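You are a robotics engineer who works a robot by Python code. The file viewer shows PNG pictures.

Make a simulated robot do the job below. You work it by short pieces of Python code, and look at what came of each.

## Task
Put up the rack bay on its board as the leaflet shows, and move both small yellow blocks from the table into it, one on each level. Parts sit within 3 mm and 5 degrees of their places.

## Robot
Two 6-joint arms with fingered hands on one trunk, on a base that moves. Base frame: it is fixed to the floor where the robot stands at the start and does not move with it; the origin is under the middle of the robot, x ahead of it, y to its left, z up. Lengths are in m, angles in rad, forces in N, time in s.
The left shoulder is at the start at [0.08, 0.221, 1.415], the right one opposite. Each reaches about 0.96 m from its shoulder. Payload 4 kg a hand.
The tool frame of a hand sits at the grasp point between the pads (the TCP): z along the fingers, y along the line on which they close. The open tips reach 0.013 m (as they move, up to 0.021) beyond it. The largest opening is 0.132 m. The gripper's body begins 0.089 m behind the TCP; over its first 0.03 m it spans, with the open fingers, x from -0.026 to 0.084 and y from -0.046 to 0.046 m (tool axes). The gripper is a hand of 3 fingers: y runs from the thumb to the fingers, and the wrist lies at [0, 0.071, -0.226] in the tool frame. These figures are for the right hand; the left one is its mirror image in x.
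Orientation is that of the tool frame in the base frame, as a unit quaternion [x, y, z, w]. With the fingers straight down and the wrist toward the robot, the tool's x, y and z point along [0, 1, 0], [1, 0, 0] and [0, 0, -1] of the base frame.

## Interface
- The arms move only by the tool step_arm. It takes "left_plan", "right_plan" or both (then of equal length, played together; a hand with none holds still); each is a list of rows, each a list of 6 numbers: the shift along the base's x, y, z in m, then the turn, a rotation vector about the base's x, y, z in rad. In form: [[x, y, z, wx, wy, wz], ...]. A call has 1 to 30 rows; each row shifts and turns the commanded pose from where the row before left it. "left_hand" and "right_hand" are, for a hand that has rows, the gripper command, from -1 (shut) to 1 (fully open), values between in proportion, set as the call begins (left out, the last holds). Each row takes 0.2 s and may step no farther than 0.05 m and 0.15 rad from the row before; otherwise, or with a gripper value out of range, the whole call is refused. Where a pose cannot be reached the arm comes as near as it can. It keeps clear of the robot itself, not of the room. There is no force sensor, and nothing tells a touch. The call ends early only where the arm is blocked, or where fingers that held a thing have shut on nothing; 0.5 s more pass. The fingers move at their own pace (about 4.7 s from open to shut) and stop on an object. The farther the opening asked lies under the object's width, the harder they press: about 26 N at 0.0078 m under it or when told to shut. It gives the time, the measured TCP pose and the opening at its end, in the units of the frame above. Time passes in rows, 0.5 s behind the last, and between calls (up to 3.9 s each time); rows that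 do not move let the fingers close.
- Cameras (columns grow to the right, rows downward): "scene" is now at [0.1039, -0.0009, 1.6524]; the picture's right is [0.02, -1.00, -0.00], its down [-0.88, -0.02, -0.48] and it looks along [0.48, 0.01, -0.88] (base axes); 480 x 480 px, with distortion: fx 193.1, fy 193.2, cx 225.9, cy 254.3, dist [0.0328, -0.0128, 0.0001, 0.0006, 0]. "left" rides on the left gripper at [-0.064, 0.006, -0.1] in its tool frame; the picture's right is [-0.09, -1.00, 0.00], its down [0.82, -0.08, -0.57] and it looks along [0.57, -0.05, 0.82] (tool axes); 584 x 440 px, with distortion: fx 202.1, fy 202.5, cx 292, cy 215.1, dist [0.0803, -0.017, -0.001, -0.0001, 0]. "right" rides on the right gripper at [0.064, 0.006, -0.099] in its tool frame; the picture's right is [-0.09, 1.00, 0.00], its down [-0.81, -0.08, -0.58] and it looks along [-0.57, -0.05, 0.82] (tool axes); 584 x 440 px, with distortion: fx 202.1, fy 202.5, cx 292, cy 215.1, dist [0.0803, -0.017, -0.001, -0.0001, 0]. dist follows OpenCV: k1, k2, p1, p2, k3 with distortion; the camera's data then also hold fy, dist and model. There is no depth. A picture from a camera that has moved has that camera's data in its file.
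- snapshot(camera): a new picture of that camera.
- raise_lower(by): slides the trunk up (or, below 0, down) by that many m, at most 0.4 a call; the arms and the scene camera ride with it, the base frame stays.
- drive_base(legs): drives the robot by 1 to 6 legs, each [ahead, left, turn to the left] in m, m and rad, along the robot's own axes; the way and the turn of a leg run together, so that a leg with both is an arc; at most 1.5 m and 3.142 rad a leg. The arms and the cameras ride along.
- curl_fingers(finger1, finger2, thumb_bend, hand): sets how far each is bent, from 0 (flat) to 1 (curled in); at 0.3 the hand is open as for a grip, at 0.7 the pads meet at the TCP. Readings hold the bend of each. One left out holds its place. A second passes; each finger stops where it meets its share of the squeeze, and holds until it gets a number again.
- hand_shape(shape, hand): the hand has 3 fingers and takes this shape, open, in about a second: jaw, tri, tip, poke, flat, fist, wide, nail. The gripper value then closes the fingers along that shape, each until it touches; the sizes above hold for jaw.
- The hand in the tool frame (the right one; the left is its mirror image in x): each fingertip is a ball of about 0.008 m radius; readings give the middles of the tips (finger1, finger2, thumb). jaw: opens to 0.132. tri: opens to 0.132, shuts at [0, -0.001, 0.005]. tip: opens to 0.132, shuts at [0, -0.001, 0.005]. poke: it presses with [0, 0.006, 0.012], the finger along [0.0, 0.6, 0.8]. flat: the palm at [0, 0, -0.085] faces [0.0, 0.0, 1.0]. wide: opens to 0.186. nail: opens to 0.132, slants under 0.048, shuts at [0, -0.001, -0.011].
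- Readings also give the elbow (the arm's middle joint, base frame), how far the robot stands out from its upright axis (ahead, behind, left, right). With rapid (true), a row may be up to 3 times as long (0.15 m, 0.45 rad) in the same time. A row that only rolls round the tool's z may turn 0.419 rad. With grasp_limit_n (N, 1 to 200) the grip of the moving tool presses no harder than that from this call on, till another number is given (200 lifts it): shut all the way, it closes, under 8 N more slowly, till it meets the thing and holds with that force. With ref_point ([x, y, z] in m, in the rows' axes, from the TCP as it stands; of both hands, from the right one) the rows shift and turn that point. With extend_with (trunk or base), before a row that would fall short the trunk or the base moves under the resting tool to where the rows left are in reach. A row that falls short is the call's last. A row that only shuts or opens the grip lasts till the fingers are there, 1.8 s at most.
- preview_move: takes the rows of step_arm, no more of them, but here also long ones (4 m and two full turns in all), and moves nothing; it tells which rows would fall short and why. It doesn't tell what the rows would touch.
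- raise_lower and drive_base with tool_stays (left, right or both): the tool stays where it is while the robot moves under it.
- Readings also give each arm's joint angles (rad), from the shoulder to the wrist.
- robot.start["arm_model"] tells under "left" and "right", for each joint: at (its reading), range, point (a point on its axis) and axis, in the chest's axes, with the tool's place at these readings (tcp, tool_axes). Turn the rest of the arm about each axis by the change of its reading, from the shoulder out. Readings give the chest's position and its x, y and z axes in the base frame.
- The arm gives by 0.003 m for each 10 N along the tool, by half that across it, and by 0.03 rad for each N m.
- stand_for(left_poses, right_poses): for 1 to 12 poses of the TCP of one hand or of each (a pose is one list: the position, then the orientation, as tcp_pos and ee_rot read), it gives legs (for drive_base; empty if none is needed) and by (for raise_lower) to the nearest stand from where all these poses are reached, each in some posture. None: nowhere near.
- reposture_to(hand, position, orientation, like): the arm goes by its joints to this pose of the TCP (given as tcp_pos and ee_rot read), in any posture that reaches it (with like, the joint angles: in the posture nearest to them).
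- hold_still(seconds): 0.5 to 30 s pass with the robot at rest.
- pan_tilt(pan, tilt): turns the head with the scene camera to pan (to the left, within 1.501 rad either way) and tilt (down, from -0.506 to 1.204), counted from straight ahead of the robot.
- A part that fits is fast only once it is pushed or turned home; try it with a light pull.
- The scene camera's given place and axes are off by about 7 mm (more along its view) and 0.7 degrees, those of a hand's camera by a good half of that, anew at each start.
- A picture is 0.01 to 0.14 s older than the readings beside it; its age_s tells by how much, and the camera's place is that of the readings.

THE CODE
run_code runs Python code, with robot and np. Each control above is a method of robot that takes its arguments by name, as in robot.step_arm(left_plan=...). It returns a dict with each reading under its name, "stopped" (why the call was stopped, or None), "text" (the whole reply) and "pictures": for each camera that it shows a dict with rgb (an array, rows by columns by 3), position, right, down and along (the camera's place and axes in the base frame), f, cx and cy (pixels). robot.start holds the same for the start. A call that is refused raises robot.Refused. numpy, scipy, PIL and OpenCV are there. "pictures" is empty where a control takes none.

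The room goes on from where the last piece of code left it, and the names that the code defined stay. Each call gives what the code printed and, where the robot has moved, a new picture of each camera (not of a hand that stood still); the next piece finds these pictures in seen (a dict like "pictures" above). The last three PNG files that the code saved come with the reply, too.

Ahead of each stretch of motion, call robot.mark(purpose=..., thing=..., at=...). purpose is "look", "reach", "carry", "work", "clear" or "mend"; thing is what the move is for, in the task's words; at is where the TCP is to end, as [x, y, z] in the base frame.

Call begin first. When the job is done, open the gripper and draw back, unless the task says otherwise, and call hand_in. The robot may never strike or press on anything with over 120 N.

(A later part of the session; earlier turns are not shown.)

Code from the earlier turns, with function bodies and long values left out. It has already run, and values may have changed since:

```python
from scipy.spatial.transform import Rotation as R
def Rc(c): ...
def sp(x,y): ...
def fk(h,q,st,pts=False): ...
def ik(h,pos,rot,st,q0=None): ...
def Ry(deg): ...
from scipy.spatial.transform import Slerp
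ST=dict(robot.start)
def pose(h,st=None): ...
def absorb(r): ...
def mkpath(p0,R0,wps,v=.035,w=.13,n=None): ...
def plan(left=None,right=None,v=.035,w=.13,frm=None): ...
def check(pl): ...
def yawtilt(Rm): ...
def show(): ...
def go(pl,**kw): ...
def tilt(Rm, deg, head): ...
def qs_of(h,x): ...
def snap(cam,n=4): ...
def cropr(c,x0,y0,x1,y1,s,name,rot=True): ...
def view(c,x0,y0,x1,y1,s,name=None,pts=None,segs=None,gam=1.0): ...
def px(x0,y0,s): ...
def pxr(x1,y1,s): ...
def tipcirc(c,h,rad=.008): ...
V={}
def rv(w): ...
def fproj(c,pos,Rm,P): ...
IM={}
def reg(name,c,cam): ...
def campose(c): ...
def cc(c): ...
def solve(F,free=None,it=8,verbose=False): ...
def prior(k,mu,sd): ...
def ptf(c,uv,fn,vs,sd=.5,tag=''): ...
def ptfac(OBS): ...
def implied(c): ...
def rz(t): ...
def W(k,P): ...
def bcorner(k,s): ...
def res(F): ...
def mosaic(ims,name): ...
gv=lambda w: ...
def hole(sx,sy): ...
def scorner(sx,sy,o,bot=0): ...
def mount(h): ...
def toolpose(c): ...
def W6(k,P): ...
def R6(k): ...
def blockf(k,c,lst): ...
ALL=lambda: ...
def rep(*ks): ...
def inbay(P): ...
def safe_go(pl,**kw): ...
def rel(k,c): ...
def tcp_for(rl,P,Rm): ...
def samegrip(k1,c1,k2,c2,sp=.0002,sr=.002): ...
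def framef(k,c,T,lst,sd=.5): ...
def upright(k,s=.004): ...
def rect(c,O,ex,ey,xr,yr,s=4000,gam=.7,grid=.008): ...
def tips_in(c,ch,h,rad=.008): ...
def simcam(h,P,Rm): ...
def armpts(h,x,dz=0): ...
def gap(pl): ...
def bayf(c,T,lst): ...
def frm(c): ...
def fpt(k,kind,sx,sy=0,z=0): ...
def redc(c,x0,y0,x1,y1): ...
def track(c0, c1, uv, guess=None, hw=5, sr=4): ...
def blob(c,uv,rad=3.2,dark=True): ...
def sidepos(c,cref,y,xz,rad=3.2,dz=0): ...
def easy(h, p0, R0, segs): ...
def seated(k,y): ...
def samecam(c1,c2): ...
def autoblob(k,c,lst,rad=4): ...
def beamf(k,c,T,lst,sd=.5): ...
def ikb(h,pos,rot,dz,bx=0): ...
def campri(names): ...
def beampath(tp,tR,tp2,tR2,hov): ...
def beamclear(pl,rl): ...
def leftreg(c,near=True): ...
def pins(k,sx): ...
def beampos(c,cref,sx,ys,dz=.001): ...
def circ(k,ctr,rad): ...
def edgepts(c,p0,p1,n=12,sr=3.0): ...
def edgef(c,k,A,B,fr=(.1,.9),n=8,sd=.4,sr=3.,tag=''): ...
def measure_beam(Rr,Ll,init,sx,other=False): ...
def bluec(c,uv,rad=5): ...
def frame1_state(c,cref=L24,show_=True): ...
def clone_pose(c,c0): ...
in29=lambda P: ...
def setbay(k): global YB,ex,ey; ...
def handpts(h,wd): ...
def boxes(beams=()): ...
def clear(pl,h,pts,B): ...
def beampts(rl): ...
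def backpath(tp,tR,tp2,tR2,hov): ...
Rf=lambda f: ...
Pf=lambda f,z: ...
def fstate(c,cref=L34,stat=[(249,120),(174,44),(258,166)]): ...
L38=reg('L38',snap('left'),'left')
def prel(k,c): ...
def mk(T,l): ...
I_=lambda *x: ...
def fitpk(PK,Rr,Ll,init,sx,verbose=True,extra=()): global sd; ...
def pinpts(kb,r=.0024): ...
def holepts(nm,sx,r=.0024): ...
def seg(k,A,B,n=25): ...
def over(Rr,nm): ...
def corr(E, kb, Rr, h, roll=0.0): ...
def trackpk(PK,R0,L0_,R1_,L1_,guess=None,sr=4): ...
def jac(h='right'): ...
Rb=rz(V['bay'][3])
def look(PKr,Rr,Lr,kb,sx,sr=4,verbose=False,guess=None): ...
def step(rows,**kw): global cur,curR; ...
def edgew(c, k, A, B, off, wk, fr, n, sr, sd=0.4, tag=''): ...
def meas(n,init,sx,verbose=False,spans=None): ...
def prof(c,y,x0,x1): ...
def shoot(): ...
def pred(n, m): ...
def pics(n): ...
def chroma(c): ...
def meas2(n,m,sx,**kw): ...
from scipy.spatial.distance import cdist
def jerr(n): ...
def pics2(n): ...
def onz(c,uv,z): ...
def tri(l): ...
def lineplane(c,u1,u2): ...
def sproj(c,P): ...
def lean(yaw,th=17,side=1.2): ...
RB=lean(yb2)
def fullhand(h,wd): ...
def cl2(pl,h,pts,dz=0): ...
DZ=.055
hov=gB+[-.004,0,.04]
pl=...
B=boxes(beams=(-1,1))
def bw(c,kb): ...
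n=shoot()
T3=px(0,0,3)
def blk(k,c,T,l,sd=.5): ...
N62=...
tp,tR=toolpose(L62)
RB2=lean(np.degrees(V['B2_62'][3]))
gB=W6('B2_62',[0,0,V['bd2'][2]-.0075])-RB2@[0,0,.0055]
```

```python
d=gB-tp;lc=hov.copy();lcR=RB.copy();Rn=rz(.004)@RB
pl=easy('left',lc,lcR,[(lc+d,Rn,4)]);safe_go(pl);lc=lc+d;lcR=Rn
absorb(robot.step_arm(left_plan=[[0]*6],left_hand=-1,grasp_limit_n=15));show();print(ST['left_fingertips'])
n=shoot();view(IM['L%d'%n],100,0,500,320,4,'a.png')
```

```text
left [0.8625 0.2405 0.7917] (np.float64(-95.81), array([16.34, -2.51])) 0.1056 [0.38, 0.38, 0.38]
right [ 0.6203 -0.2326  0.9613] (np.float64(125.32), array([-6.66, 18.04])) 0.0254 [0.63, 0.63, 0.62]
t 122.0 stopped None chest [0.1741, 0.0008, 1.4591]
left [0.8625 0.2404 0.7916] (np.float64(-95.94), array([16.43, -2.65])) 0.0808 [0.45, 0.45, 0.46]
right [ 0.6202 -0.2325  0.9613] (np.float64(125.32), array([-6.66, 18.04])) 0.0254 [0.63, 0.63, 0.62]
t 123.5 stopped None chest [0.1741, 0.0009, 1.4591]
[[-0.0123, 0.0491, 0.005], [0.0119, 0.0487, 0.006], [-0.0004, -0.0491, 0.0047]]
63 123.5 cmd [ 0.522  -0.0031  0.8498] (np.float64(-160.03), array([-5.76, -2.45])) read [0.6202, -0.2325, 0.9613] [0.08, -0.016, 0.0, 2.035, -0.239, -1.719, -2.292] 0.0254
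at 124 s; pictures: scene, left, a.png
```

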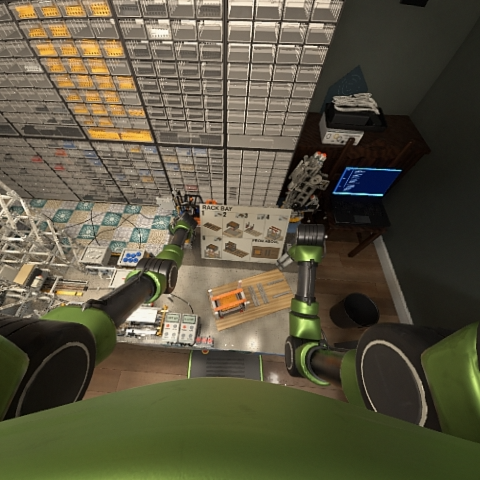

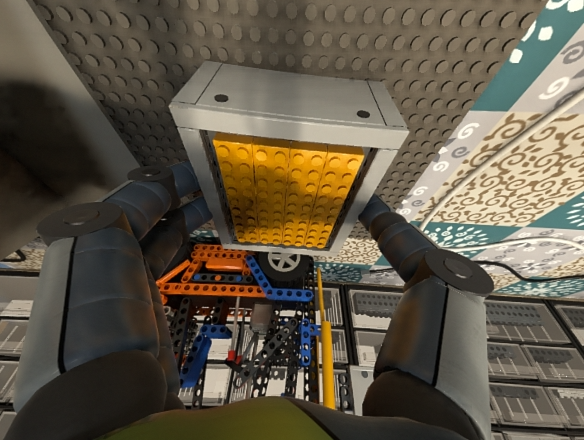

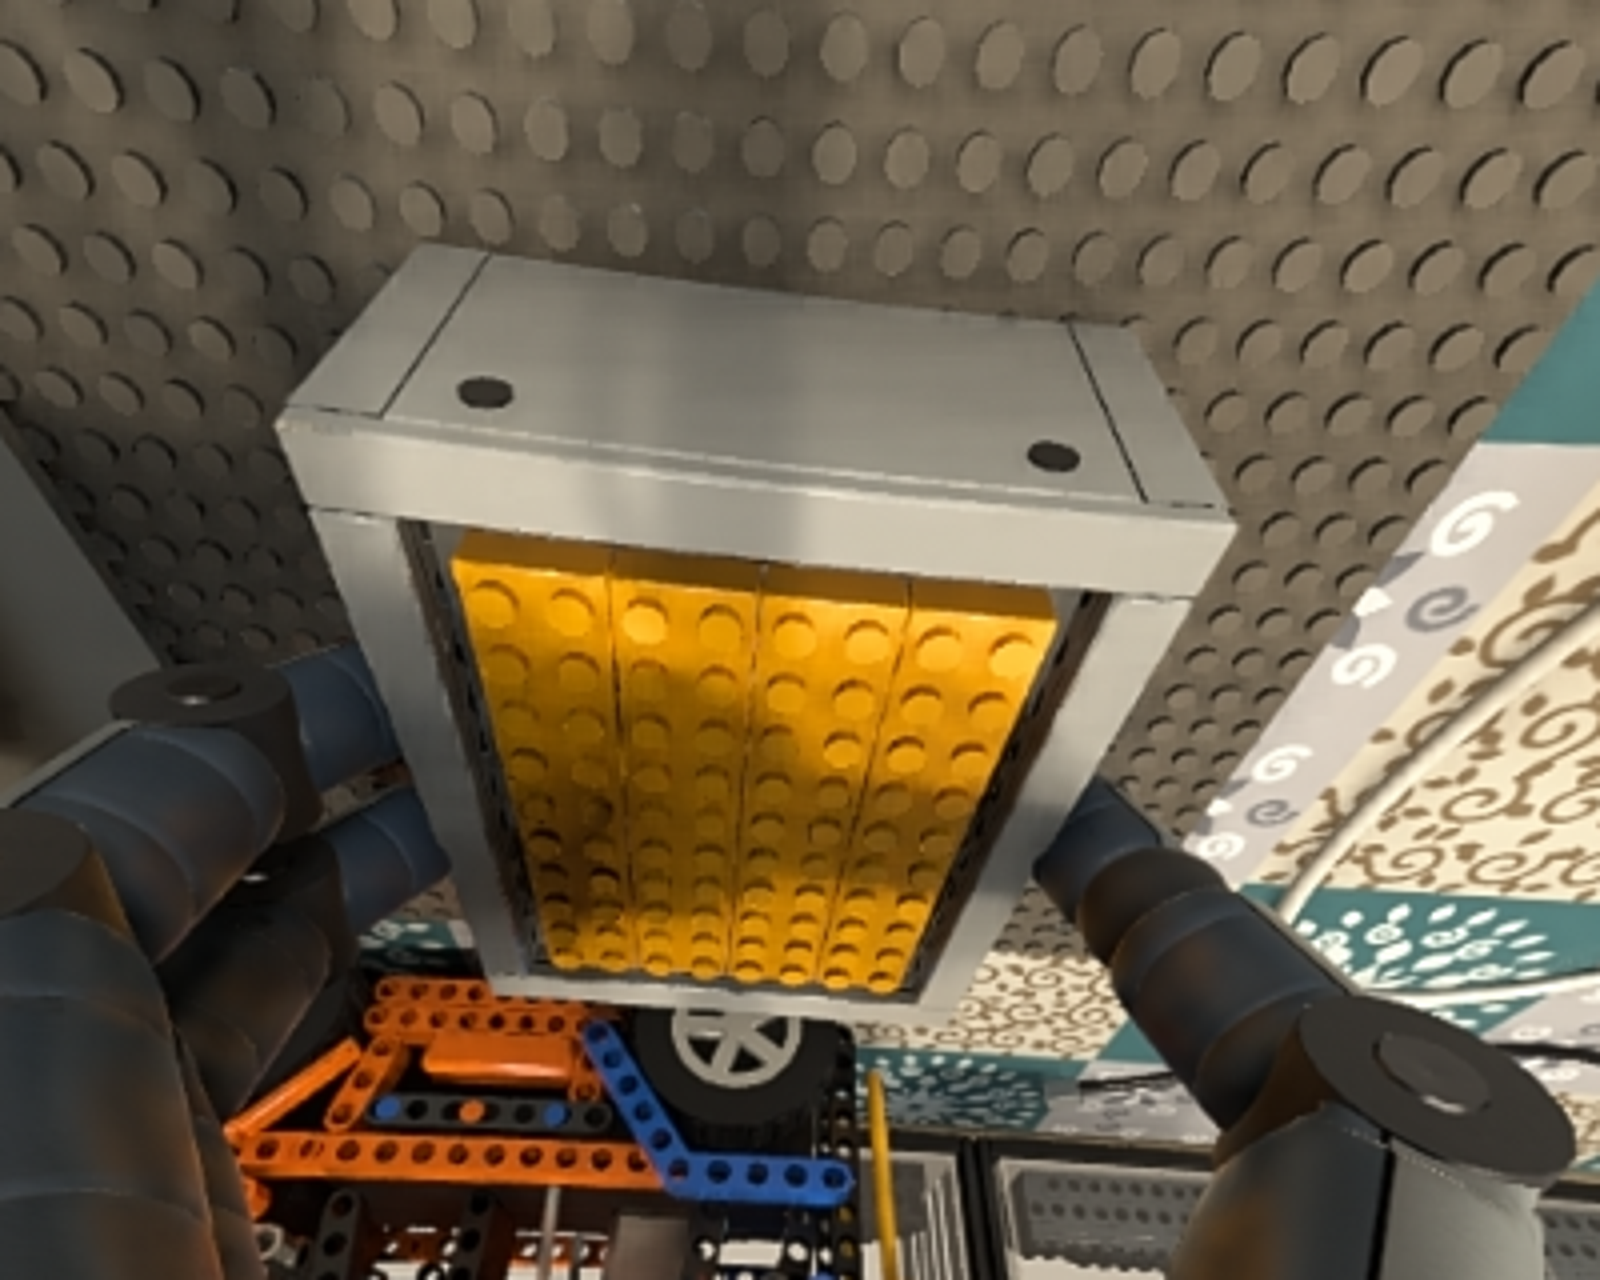

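```python
T4=px(100,0,4);V['B2_63']=V['B2_62'].copy();V['n_L63']=V['n_L62'].copy()
B63=[((274,427),(1,-1,1)),((1237,526),(-1,-1,1)),((493,997),(1,1,1)),((947,1027),(-1,1,1)),((418,241),(1,-1,0)),((1134,327),(-1,-1,0))]
N=blk('B2_63',L63,T4,B63)
sd=solve(N,{'B2_63'});rep('B2_63');print([(f['f']()*.5).round(1) for f in N])
tp,tR=toolpose(L63);print(tp)
print('tips in block',(tp+np.array(ST['left_fingertips'])@tR.T-V['B2_63'][:3])@R6('B2_63')-[0,0,V['bd2'][2]])
rlB=rel('B2_63',L63);print(rlB[0])
tpP,tRP=tcp_for(rlB,W('bay',[0,0,.082]),rz(V['bay'][3]-np.pi));print(tpP,yawtilt(tRP))
sl=Slerp([0,1],R.from_matrix([lcR,tRP]));Rf=lambda f:sl(f).as_matrix()
HOV=.062
pl=easy('left',lc,lcR,[(lc+[-.004,0,.03],Rf(0),3),(np.array([.77,.238,.905]),Rf(.15),5),(np.array([.63,.14,.965]),Rf(.6),6),(tpP+[0,0,HOV],tRP,8)])
bp=np.array([[x,y,z] for x in np.linspace(-.044,.044,5) for y in np.linspace(-.052,.052,5) for z in(0,.023,.046)])@rlB[1].T+rlB[0];bp=np.c_[bp,np.zeros(len(bp))]
cl2(pl,'left',fullhand('left',.085));cl2(pl,'left',bp);print(clear(pl,'left',bp,B));check(pl)
rp,rR=pose('right');RPts=rp+fullhand('right',.025)[:,:3]@rR.T
print([int(1000*cdist(p_+np.vstack([bp,fullhand('left',.085)])[:,:3]@q_.T,RPts).min()) for p_,q_ in zip(pl['left'][1],pl['left'][2].as_matrix())])
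view(L38,170,90,280,200,10,'a.png',gam=.6)
```

```text
B2_63 [ 0.8641  0.2416  0.7493 -1.666  -0.003   0.008 ] +- [0.0001 0.0002 0.0002 0.0026 0.0046 0.0028] [-95.46  -0.17   0.46]
[array([-0.5, -0.3]), array([1. , 0.3]), array([ 0.2, -0.6]), array([ 0.1, -0.4]), array([0.2, 0.6]), array([-1. ,  0.1])]
[0.8629 0.2427 0.7916]
tips in block [[ 0.0482 -0.0124 -0.0114]
 [ 0.048   0.011  -0.0052]
 [-0.0499 -0.     -0.0085]]
[-0.0109  0.0005  0.0409]
[ 0.5001 -0.0081  0.8942] (np.float64(-161.4), array([  4.91, -16.14]))
left leaflet [ 35  35  35  36  36  37  41  48  65  86 112 140 149 157 167 180 195 211 225 238 248 254 255] 
 block2 [ -2  -2   2  13  27  44  63  81  99 117 137 158 177 194 210 226 245 268 292 315 334 347 353] 
 lowest [0.778 0.783 0.795 0.808 0.822 0.84  0.858 0.875 0.89  0.903 0.916 0.929 0.939 0.947 0.949 0.949 0.948 0.947 0.945 0.943 0.942 0.941 0.94 ]
left leaflet [ 50  50  51  51  50  48  46  44  41  43  63  82  94 107 125 142 160 177 194 209 221 230 234] 
 block2 [  0   0   0   0   0  16  34  51  66  79  95 113 134 159 182 205 232 261 289 312 330 340 342] 
 lowest [0.751 0.756 0.767 0.781 0.795 0.812 0.83  0.848 0.862 0.875 0.889 0.902 0.912 0.92  0.922 0.922 0.921 0.92  0.918 0.917 0.915 0.914 0.914]
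[311 311 310 310 309 308 307 303 300 292 285 275 265 255 245 236 226 216 207 194 182 168 154 140 126 113 101  90  78  65  52  39  28  21  21  20  19  19  18  17  16  15  16  16  18]
left 22 min [-0.86 -0.32 -0.    0.64 -0.79 -1.44 -2.02] max [-0.07  0.57  0.    2.25 -0.47 -1.07 -1.14] end [-0.86 -0.32  0.    2.24 -0.54 -1.4  -1.9 ]
every row is in reach
left fingertips at the last pose, as now bent (base frame): [[0.45, -0.015, 0.948], [0.458, -0.036, 0.955], [0.548, 0.006, 0.952]]
[425, 425, 426, 425, 423, 419, 415, 412, 411, 401, 383, 358, 327, 298, 275, 254, 232, 213, 198, 189, 181, 174, 169]
at 124 s; pictures: scene, a.png
```

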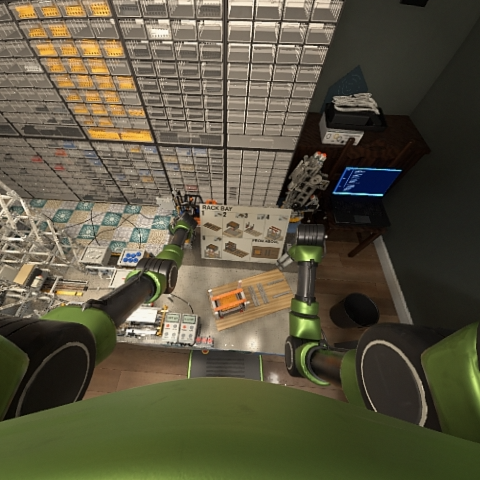

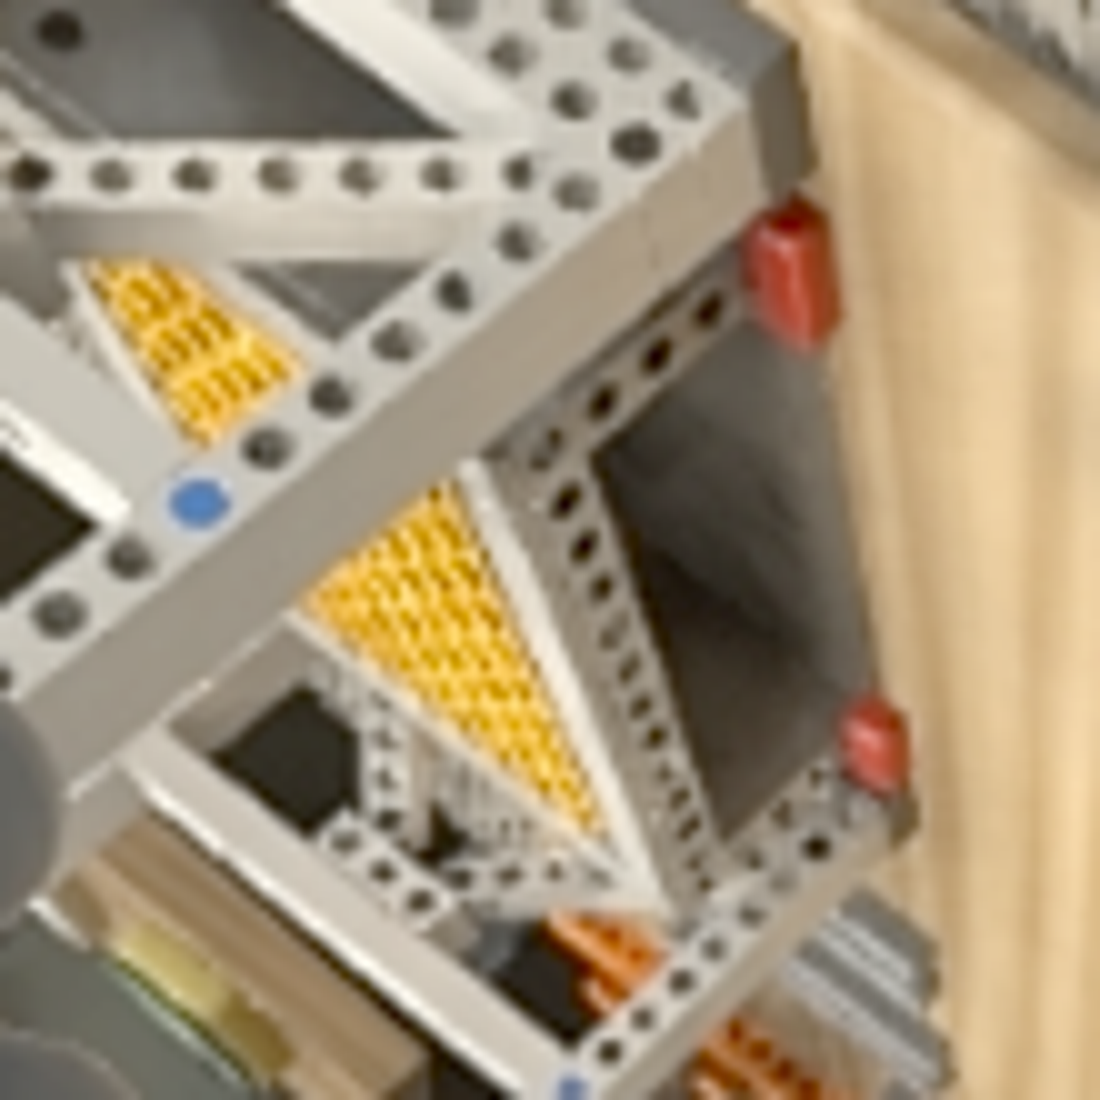

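```python
robot.mark(purpose='carry',thing='second small yellow block',at=[float(x) for x in tpP])
safe_go(pl);lc=pl['left'][1][-1].copy();lcR=pl['left'][2][-1].as_matrix()
n=shoot();view(IM['L%d'%n],100,0,500,320,4,'a.png');view(IM['R%d'%n],320,30,584,260,6,'b.png')
```

```text
left [ 0.4994 -0.0078  0.9549] (np.float64(-161.0), array([  5.47, -16.14])) 0.0812 [0.45, 0.45, 0.46]
right [ 0.6202 -0.2326  0.9613] (np.float64(125.32), array([-6.66, 18.04])) 0.0254 [0.63, 0.63, 0.62]
t 128.3 stopped None chest [0.1717, 0.0001, 1.4593]
64 128.3 cmd [ 0.522  -0.0031  0.8498] (np.float64(-160.03), array([-5.76, -2.45])) read [0.6202, -0.2326, 0.9613] [0.079, -0.012, 0.0, 2.028, -0.239, -1.717, -2.29] 0.0254
at 128 s; pictures: scene, left, a.png, b.png
```

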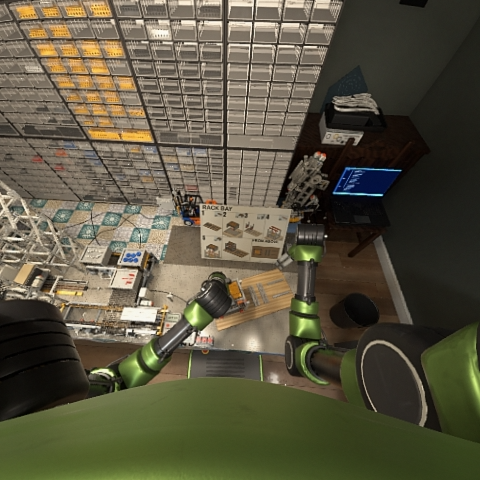

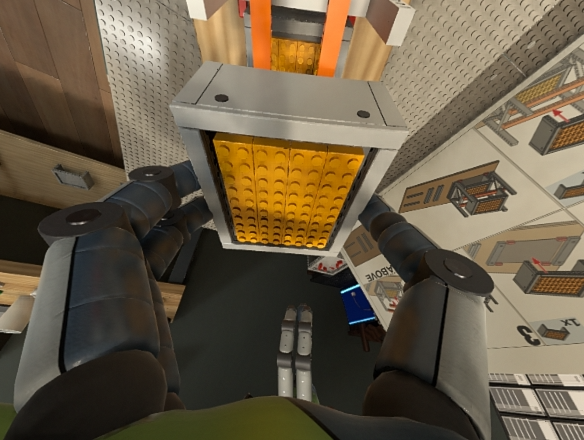

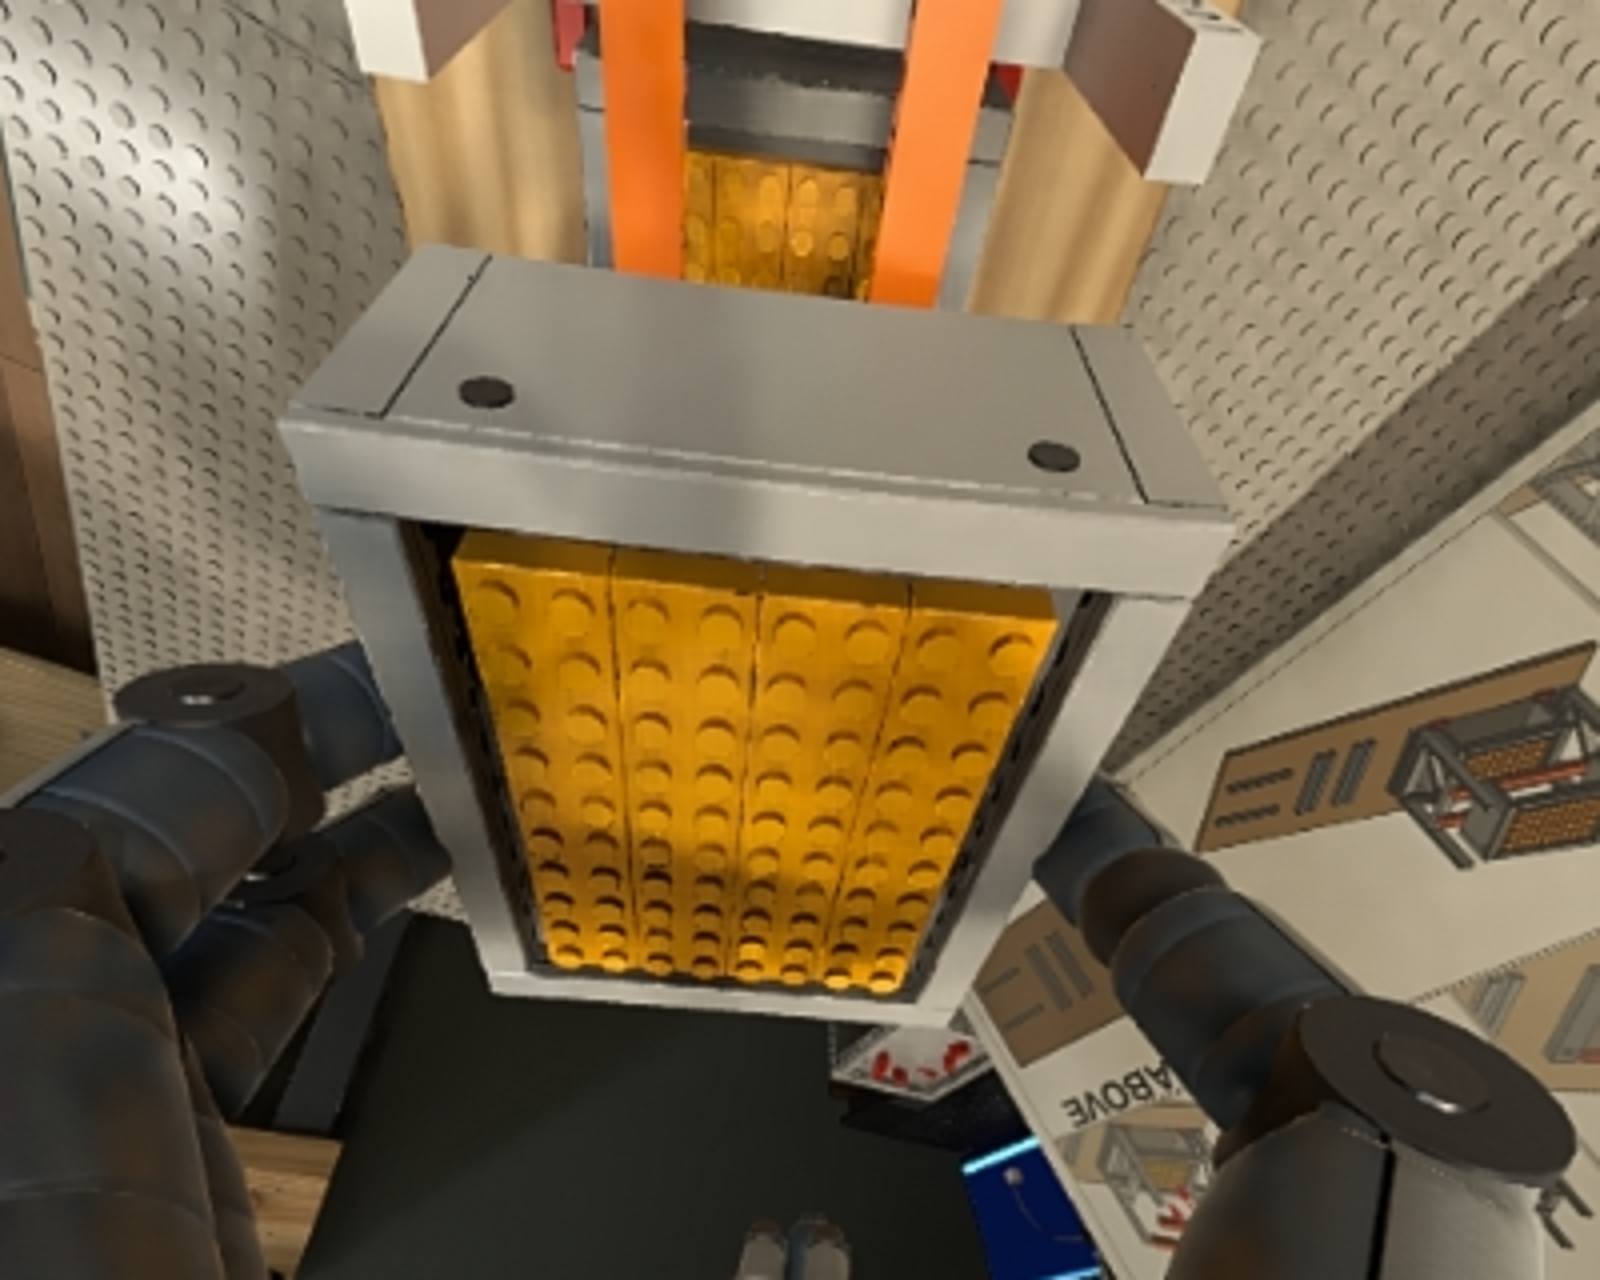

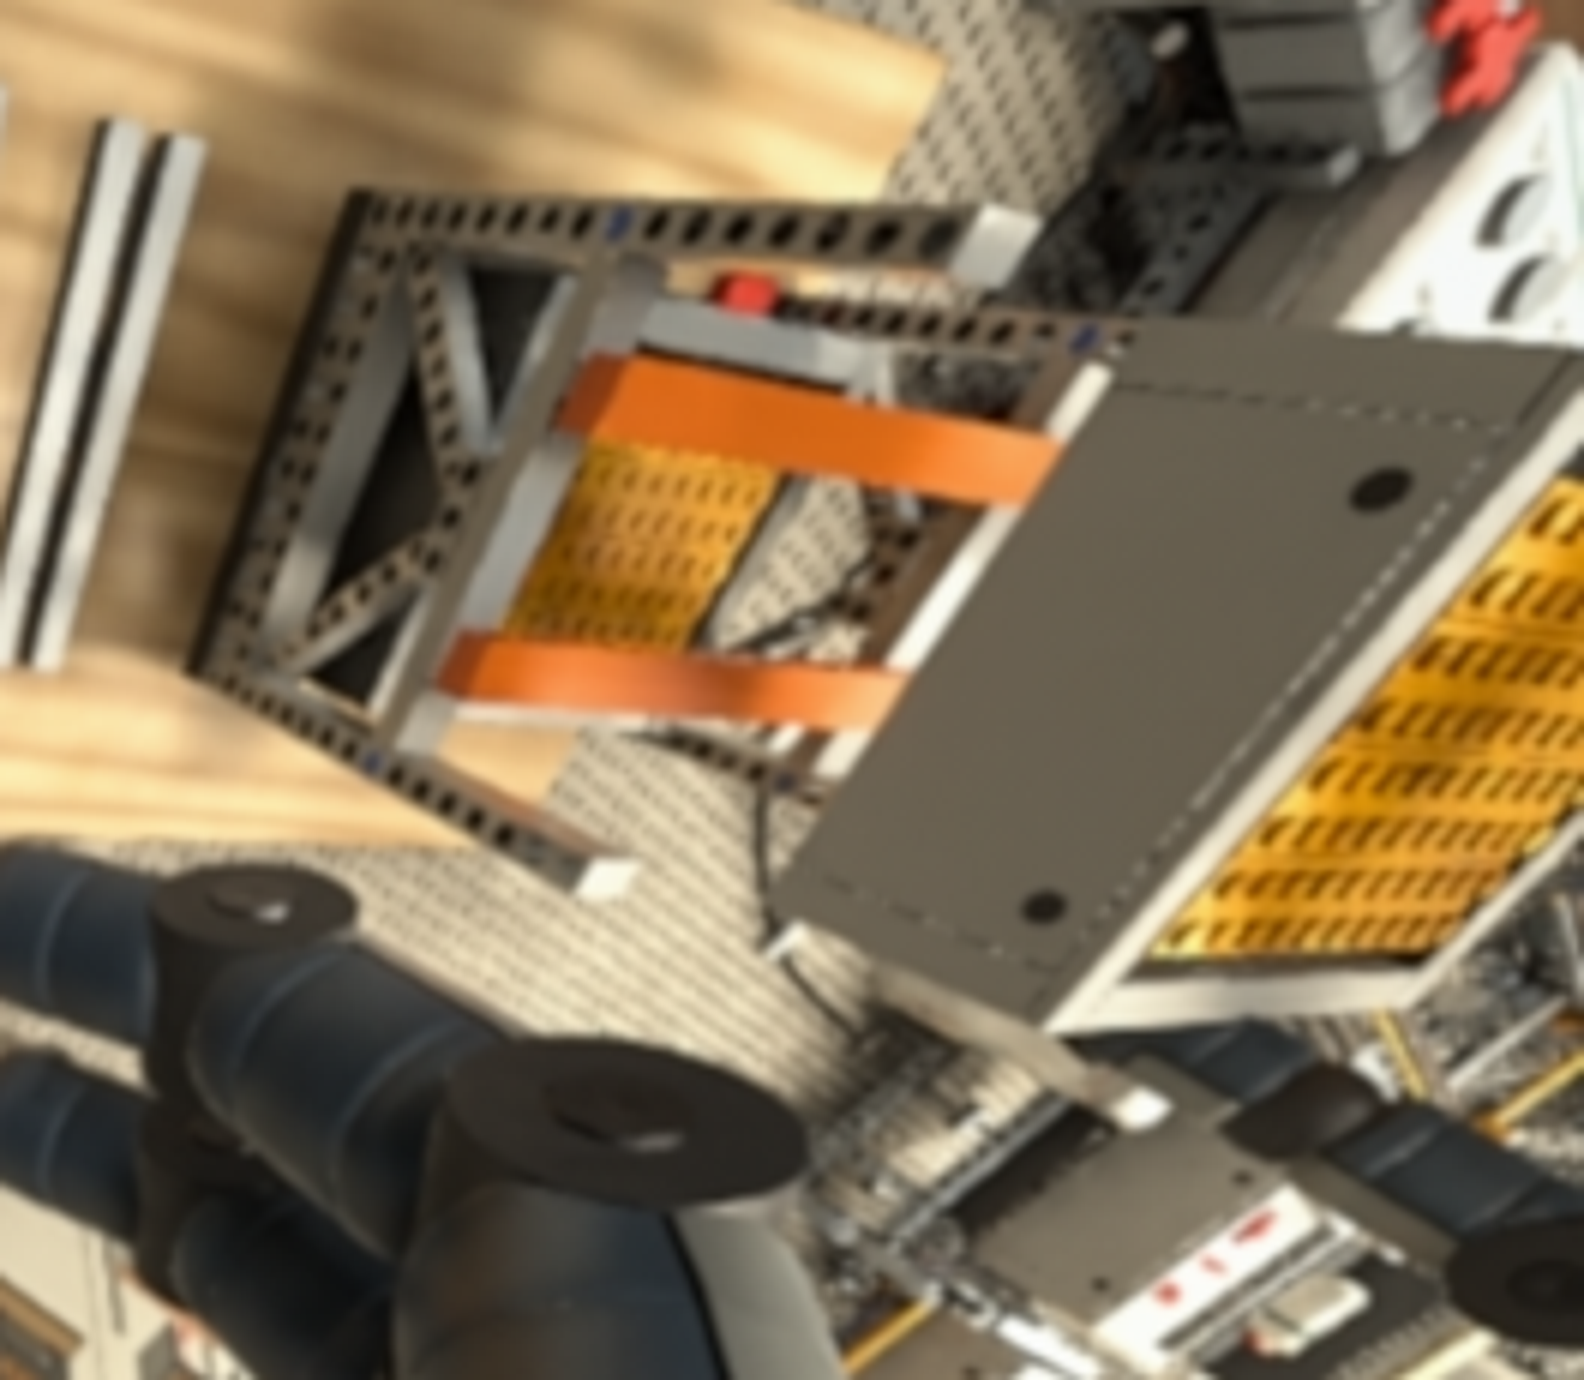

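```python
T6=px(320,30,6);nom=lambda y:np.r_[W('bay',[0,y,0]),V['bay'][3],0,0];V['F1n']=nom(.068);V['F2n']=nom(-.068)
RK2=[((619,222),('blue',-1,-1)),((372,763),('blue',1,-1))]+[(uv,('side',-.048,-1,z)) for uv,z in[((695,226),.084),((784,229),.1),((880,233),.116)]]+[((984,203),('top',-1,-1)),((1041,217),('top',-1,1)),((945,277),('topin',-1,-1)),((997,288),('topin',-1,1)),((594,856),('topin',1,-1)),((642,857),('topin',1,1)),((571,897),('top',1,-1)),((617,897),('top',1,1))]
RK1=[((1086,339),('blue',-1,-1)),((785,779),('blue',1,-1))]
V['B2_64']=np.r_[W('bay',[0,0,.144]),V['bay'][3]-np.pi,0,0]
N=framef('F2n',R64,T6,RK2)+framef('F1n',R64,T6,RK1)
N+=framef('F1n',L64,T4,[((361,73),('top',-1,-1)),((427,82),('topin',-1,-1)),((1144,179),('topin',1,-1)),((1202,185),('top',1,-1)),((1198,29),('topin',1,1)),((1262,36),('top',1,1)),((1062,69),('junc',1,-1))])
B64=[((278,427),(1,-1,1)),((1237,526),(-1,-1,1)),((492,997),(1,1,1)),((947,1027),(-1,1,1)),((420,242),(1,-1,0)),((1134,329),(-1,-1,0))]
N+=blk('B2_64',L64,T4,B64)+blk('B2_64',R64,T6,[((771,906),(-1,1,0)),((1044,1030),(-1,1,1)),((1415,1003),(-1,-1,1)),((1152,315),(1,1,0))])
sd=solve(N+campri(['L64','R64'])+[prior('bd2',[.044,.052,.046],[.0002,.0002,.001])],{'B2_64','n_L64','n_R64','bd2'});rep('B2_64','bd2','n_L64','n_R64')
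print('; '.join('%s %s'%(f['tag'],(f['f']()*.5).round(1)) for f in N if np.abs(f['f']()*.5).max()>.6))
def bstate(k): print(k,'in bay mm',(inbay(V[k][:3])*1000).round(1),'rot deg',R.from_matrix(Rb.T@R6(k)@rz(np.pi)).as_rotvec(degrees=True).round(2))
bstate('B2_64');rlB=rel('B2_64',L64);tp,tR=toolpose(L64);tpP,tRP=tcp_for(rlB,W('bay',[0,0,.082]),rz(V['bay'][3]-np.pi));print(tp,lc,tpP,(tpP-tp)@Rb,R.from_matrix(tRP@tR.T).as_rotvec(degrees=True),R.from_matrix(tR@lcR.T).as_rotvec(degrees=True))
view(L64,360,40,584,300,6,'a.png')
```

```text
B2_64 [ 0.5003 -0.0103  0.9148 -2.7959  0.0027 -0.0213] +- [0.0002 0.0002 0.0003 0.002  0.003  0.0033] [-160.19    0.15   -1.22]
bd2 [0.0437 0.052  0.045 ] +- [0.0001 0.0002 0.0003] 
n_L64 [-0.0002 -0.0012  0.0003 -0.0005 -0.0043 -0.0009] +- [0.0004 0.0003 0.0003 0.0021 0.0023 0.0014] [-0.03 -0.24 -0.05]
n_R64 [-0.0008  0.0004  0.     -0.0008  0.0002 -0.0017] +- [0.0006 0.0005 0.0006 0.0019 0.0018 0.0017] [-0.05  0.01 -0.1 ]
R64 F2n('topin', -1, -1) [-0.2 -0.8]; L64 F1n('topin', 1, 1) [-0.6  0.6]; L64 F1n('top', 1, 1) [0.3 0.6]; L64 B2_64(1, -1, 1) [-1.8 -0.6]; L64 B2_64(1, 1, 1) [ 1.  -0.8]; L64 B2_64(1, -1, 0) [0.3 0.8]; R64 B2_64(-1, 1, 0) [-1.1 -0.5]
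B2_64 in bay mm [  0.3  -0.5 144.9] rot deg [-0.27 -1.2   0.55]
[ 0.5    -0.0088  0.9559] [ 0.5001 -0.0081  0.9562] [ 0.5004 -0.0083  0.893 ] [ 0.0005  0.0003 -0.0629] [-0.1463  1.2238 -0.5501] [-0.1028 -0.5742  0.2565]
at 128 s; pictures: a.png
```

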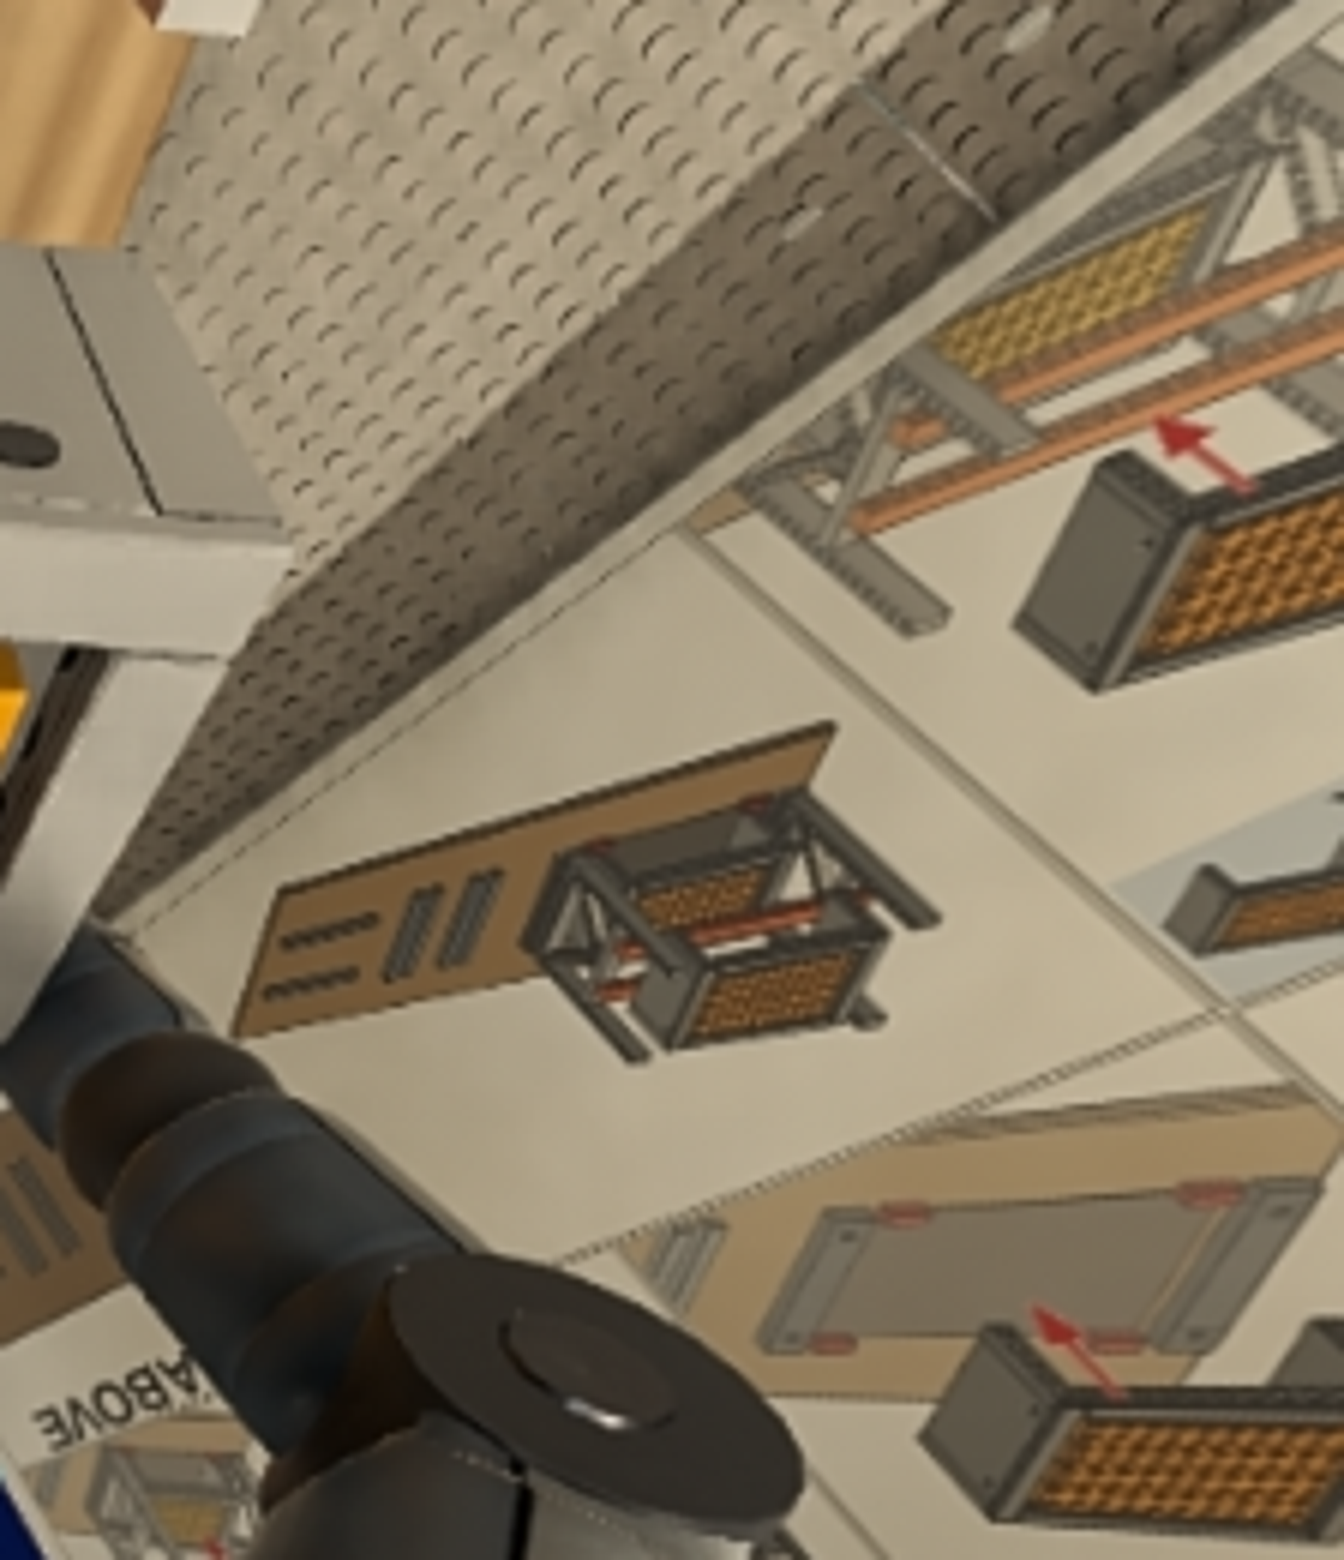

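```python
w=R.from_matrix(tRP@tR.T).as_rotvec()*.65;d=tpP-tp+[-.0002,0,.0002];Rn=rv(w)@lcR
pl=easy('left',lc,lcR,[(lc+d+[0,0,.007],Rn,4),(lc+d,Rn,3)])
print(clear(pl,'left',fullhand('left',.085),B))
safe_go(pl);lc=lc+d;lcR=Rn
n=shoot();view(IM['L%d'%n],100,0,500,320,4,'a.png');view(IM['R%d'%n],320,30,584,260,6,'b.png')
```

```text
[62 59 57 51 47 43 38 36 34 33 33 32 32 32 31]
left [ 0.4984 -0.0073  0.8939] (np.float64(-161.42), array([  4.23, -16.27])) 0.0812 [0.45, 0.45, 0.46]
right [ 0.6201 -0.2325  0.9613] (np.float64(125.32), array([-6.66, 18.04])) 0.0254 [0.63, 0.63, 0.62]
t 130.2 stopped None chest [0.1715, 0.0003, 1.4594]
65 130.2 cmd [ 0.522  -0.0031  0.8498] (np.float64(-160.03), array([-5.76, -2.45])) read [0.6201, -0.2325, 0.9613] [0.079, -0.012, 0.0, 2.028, -0.239, -1.717, -2.29] 0.0254
at 130 s; pictures: scene, left, a.png, b.png
```

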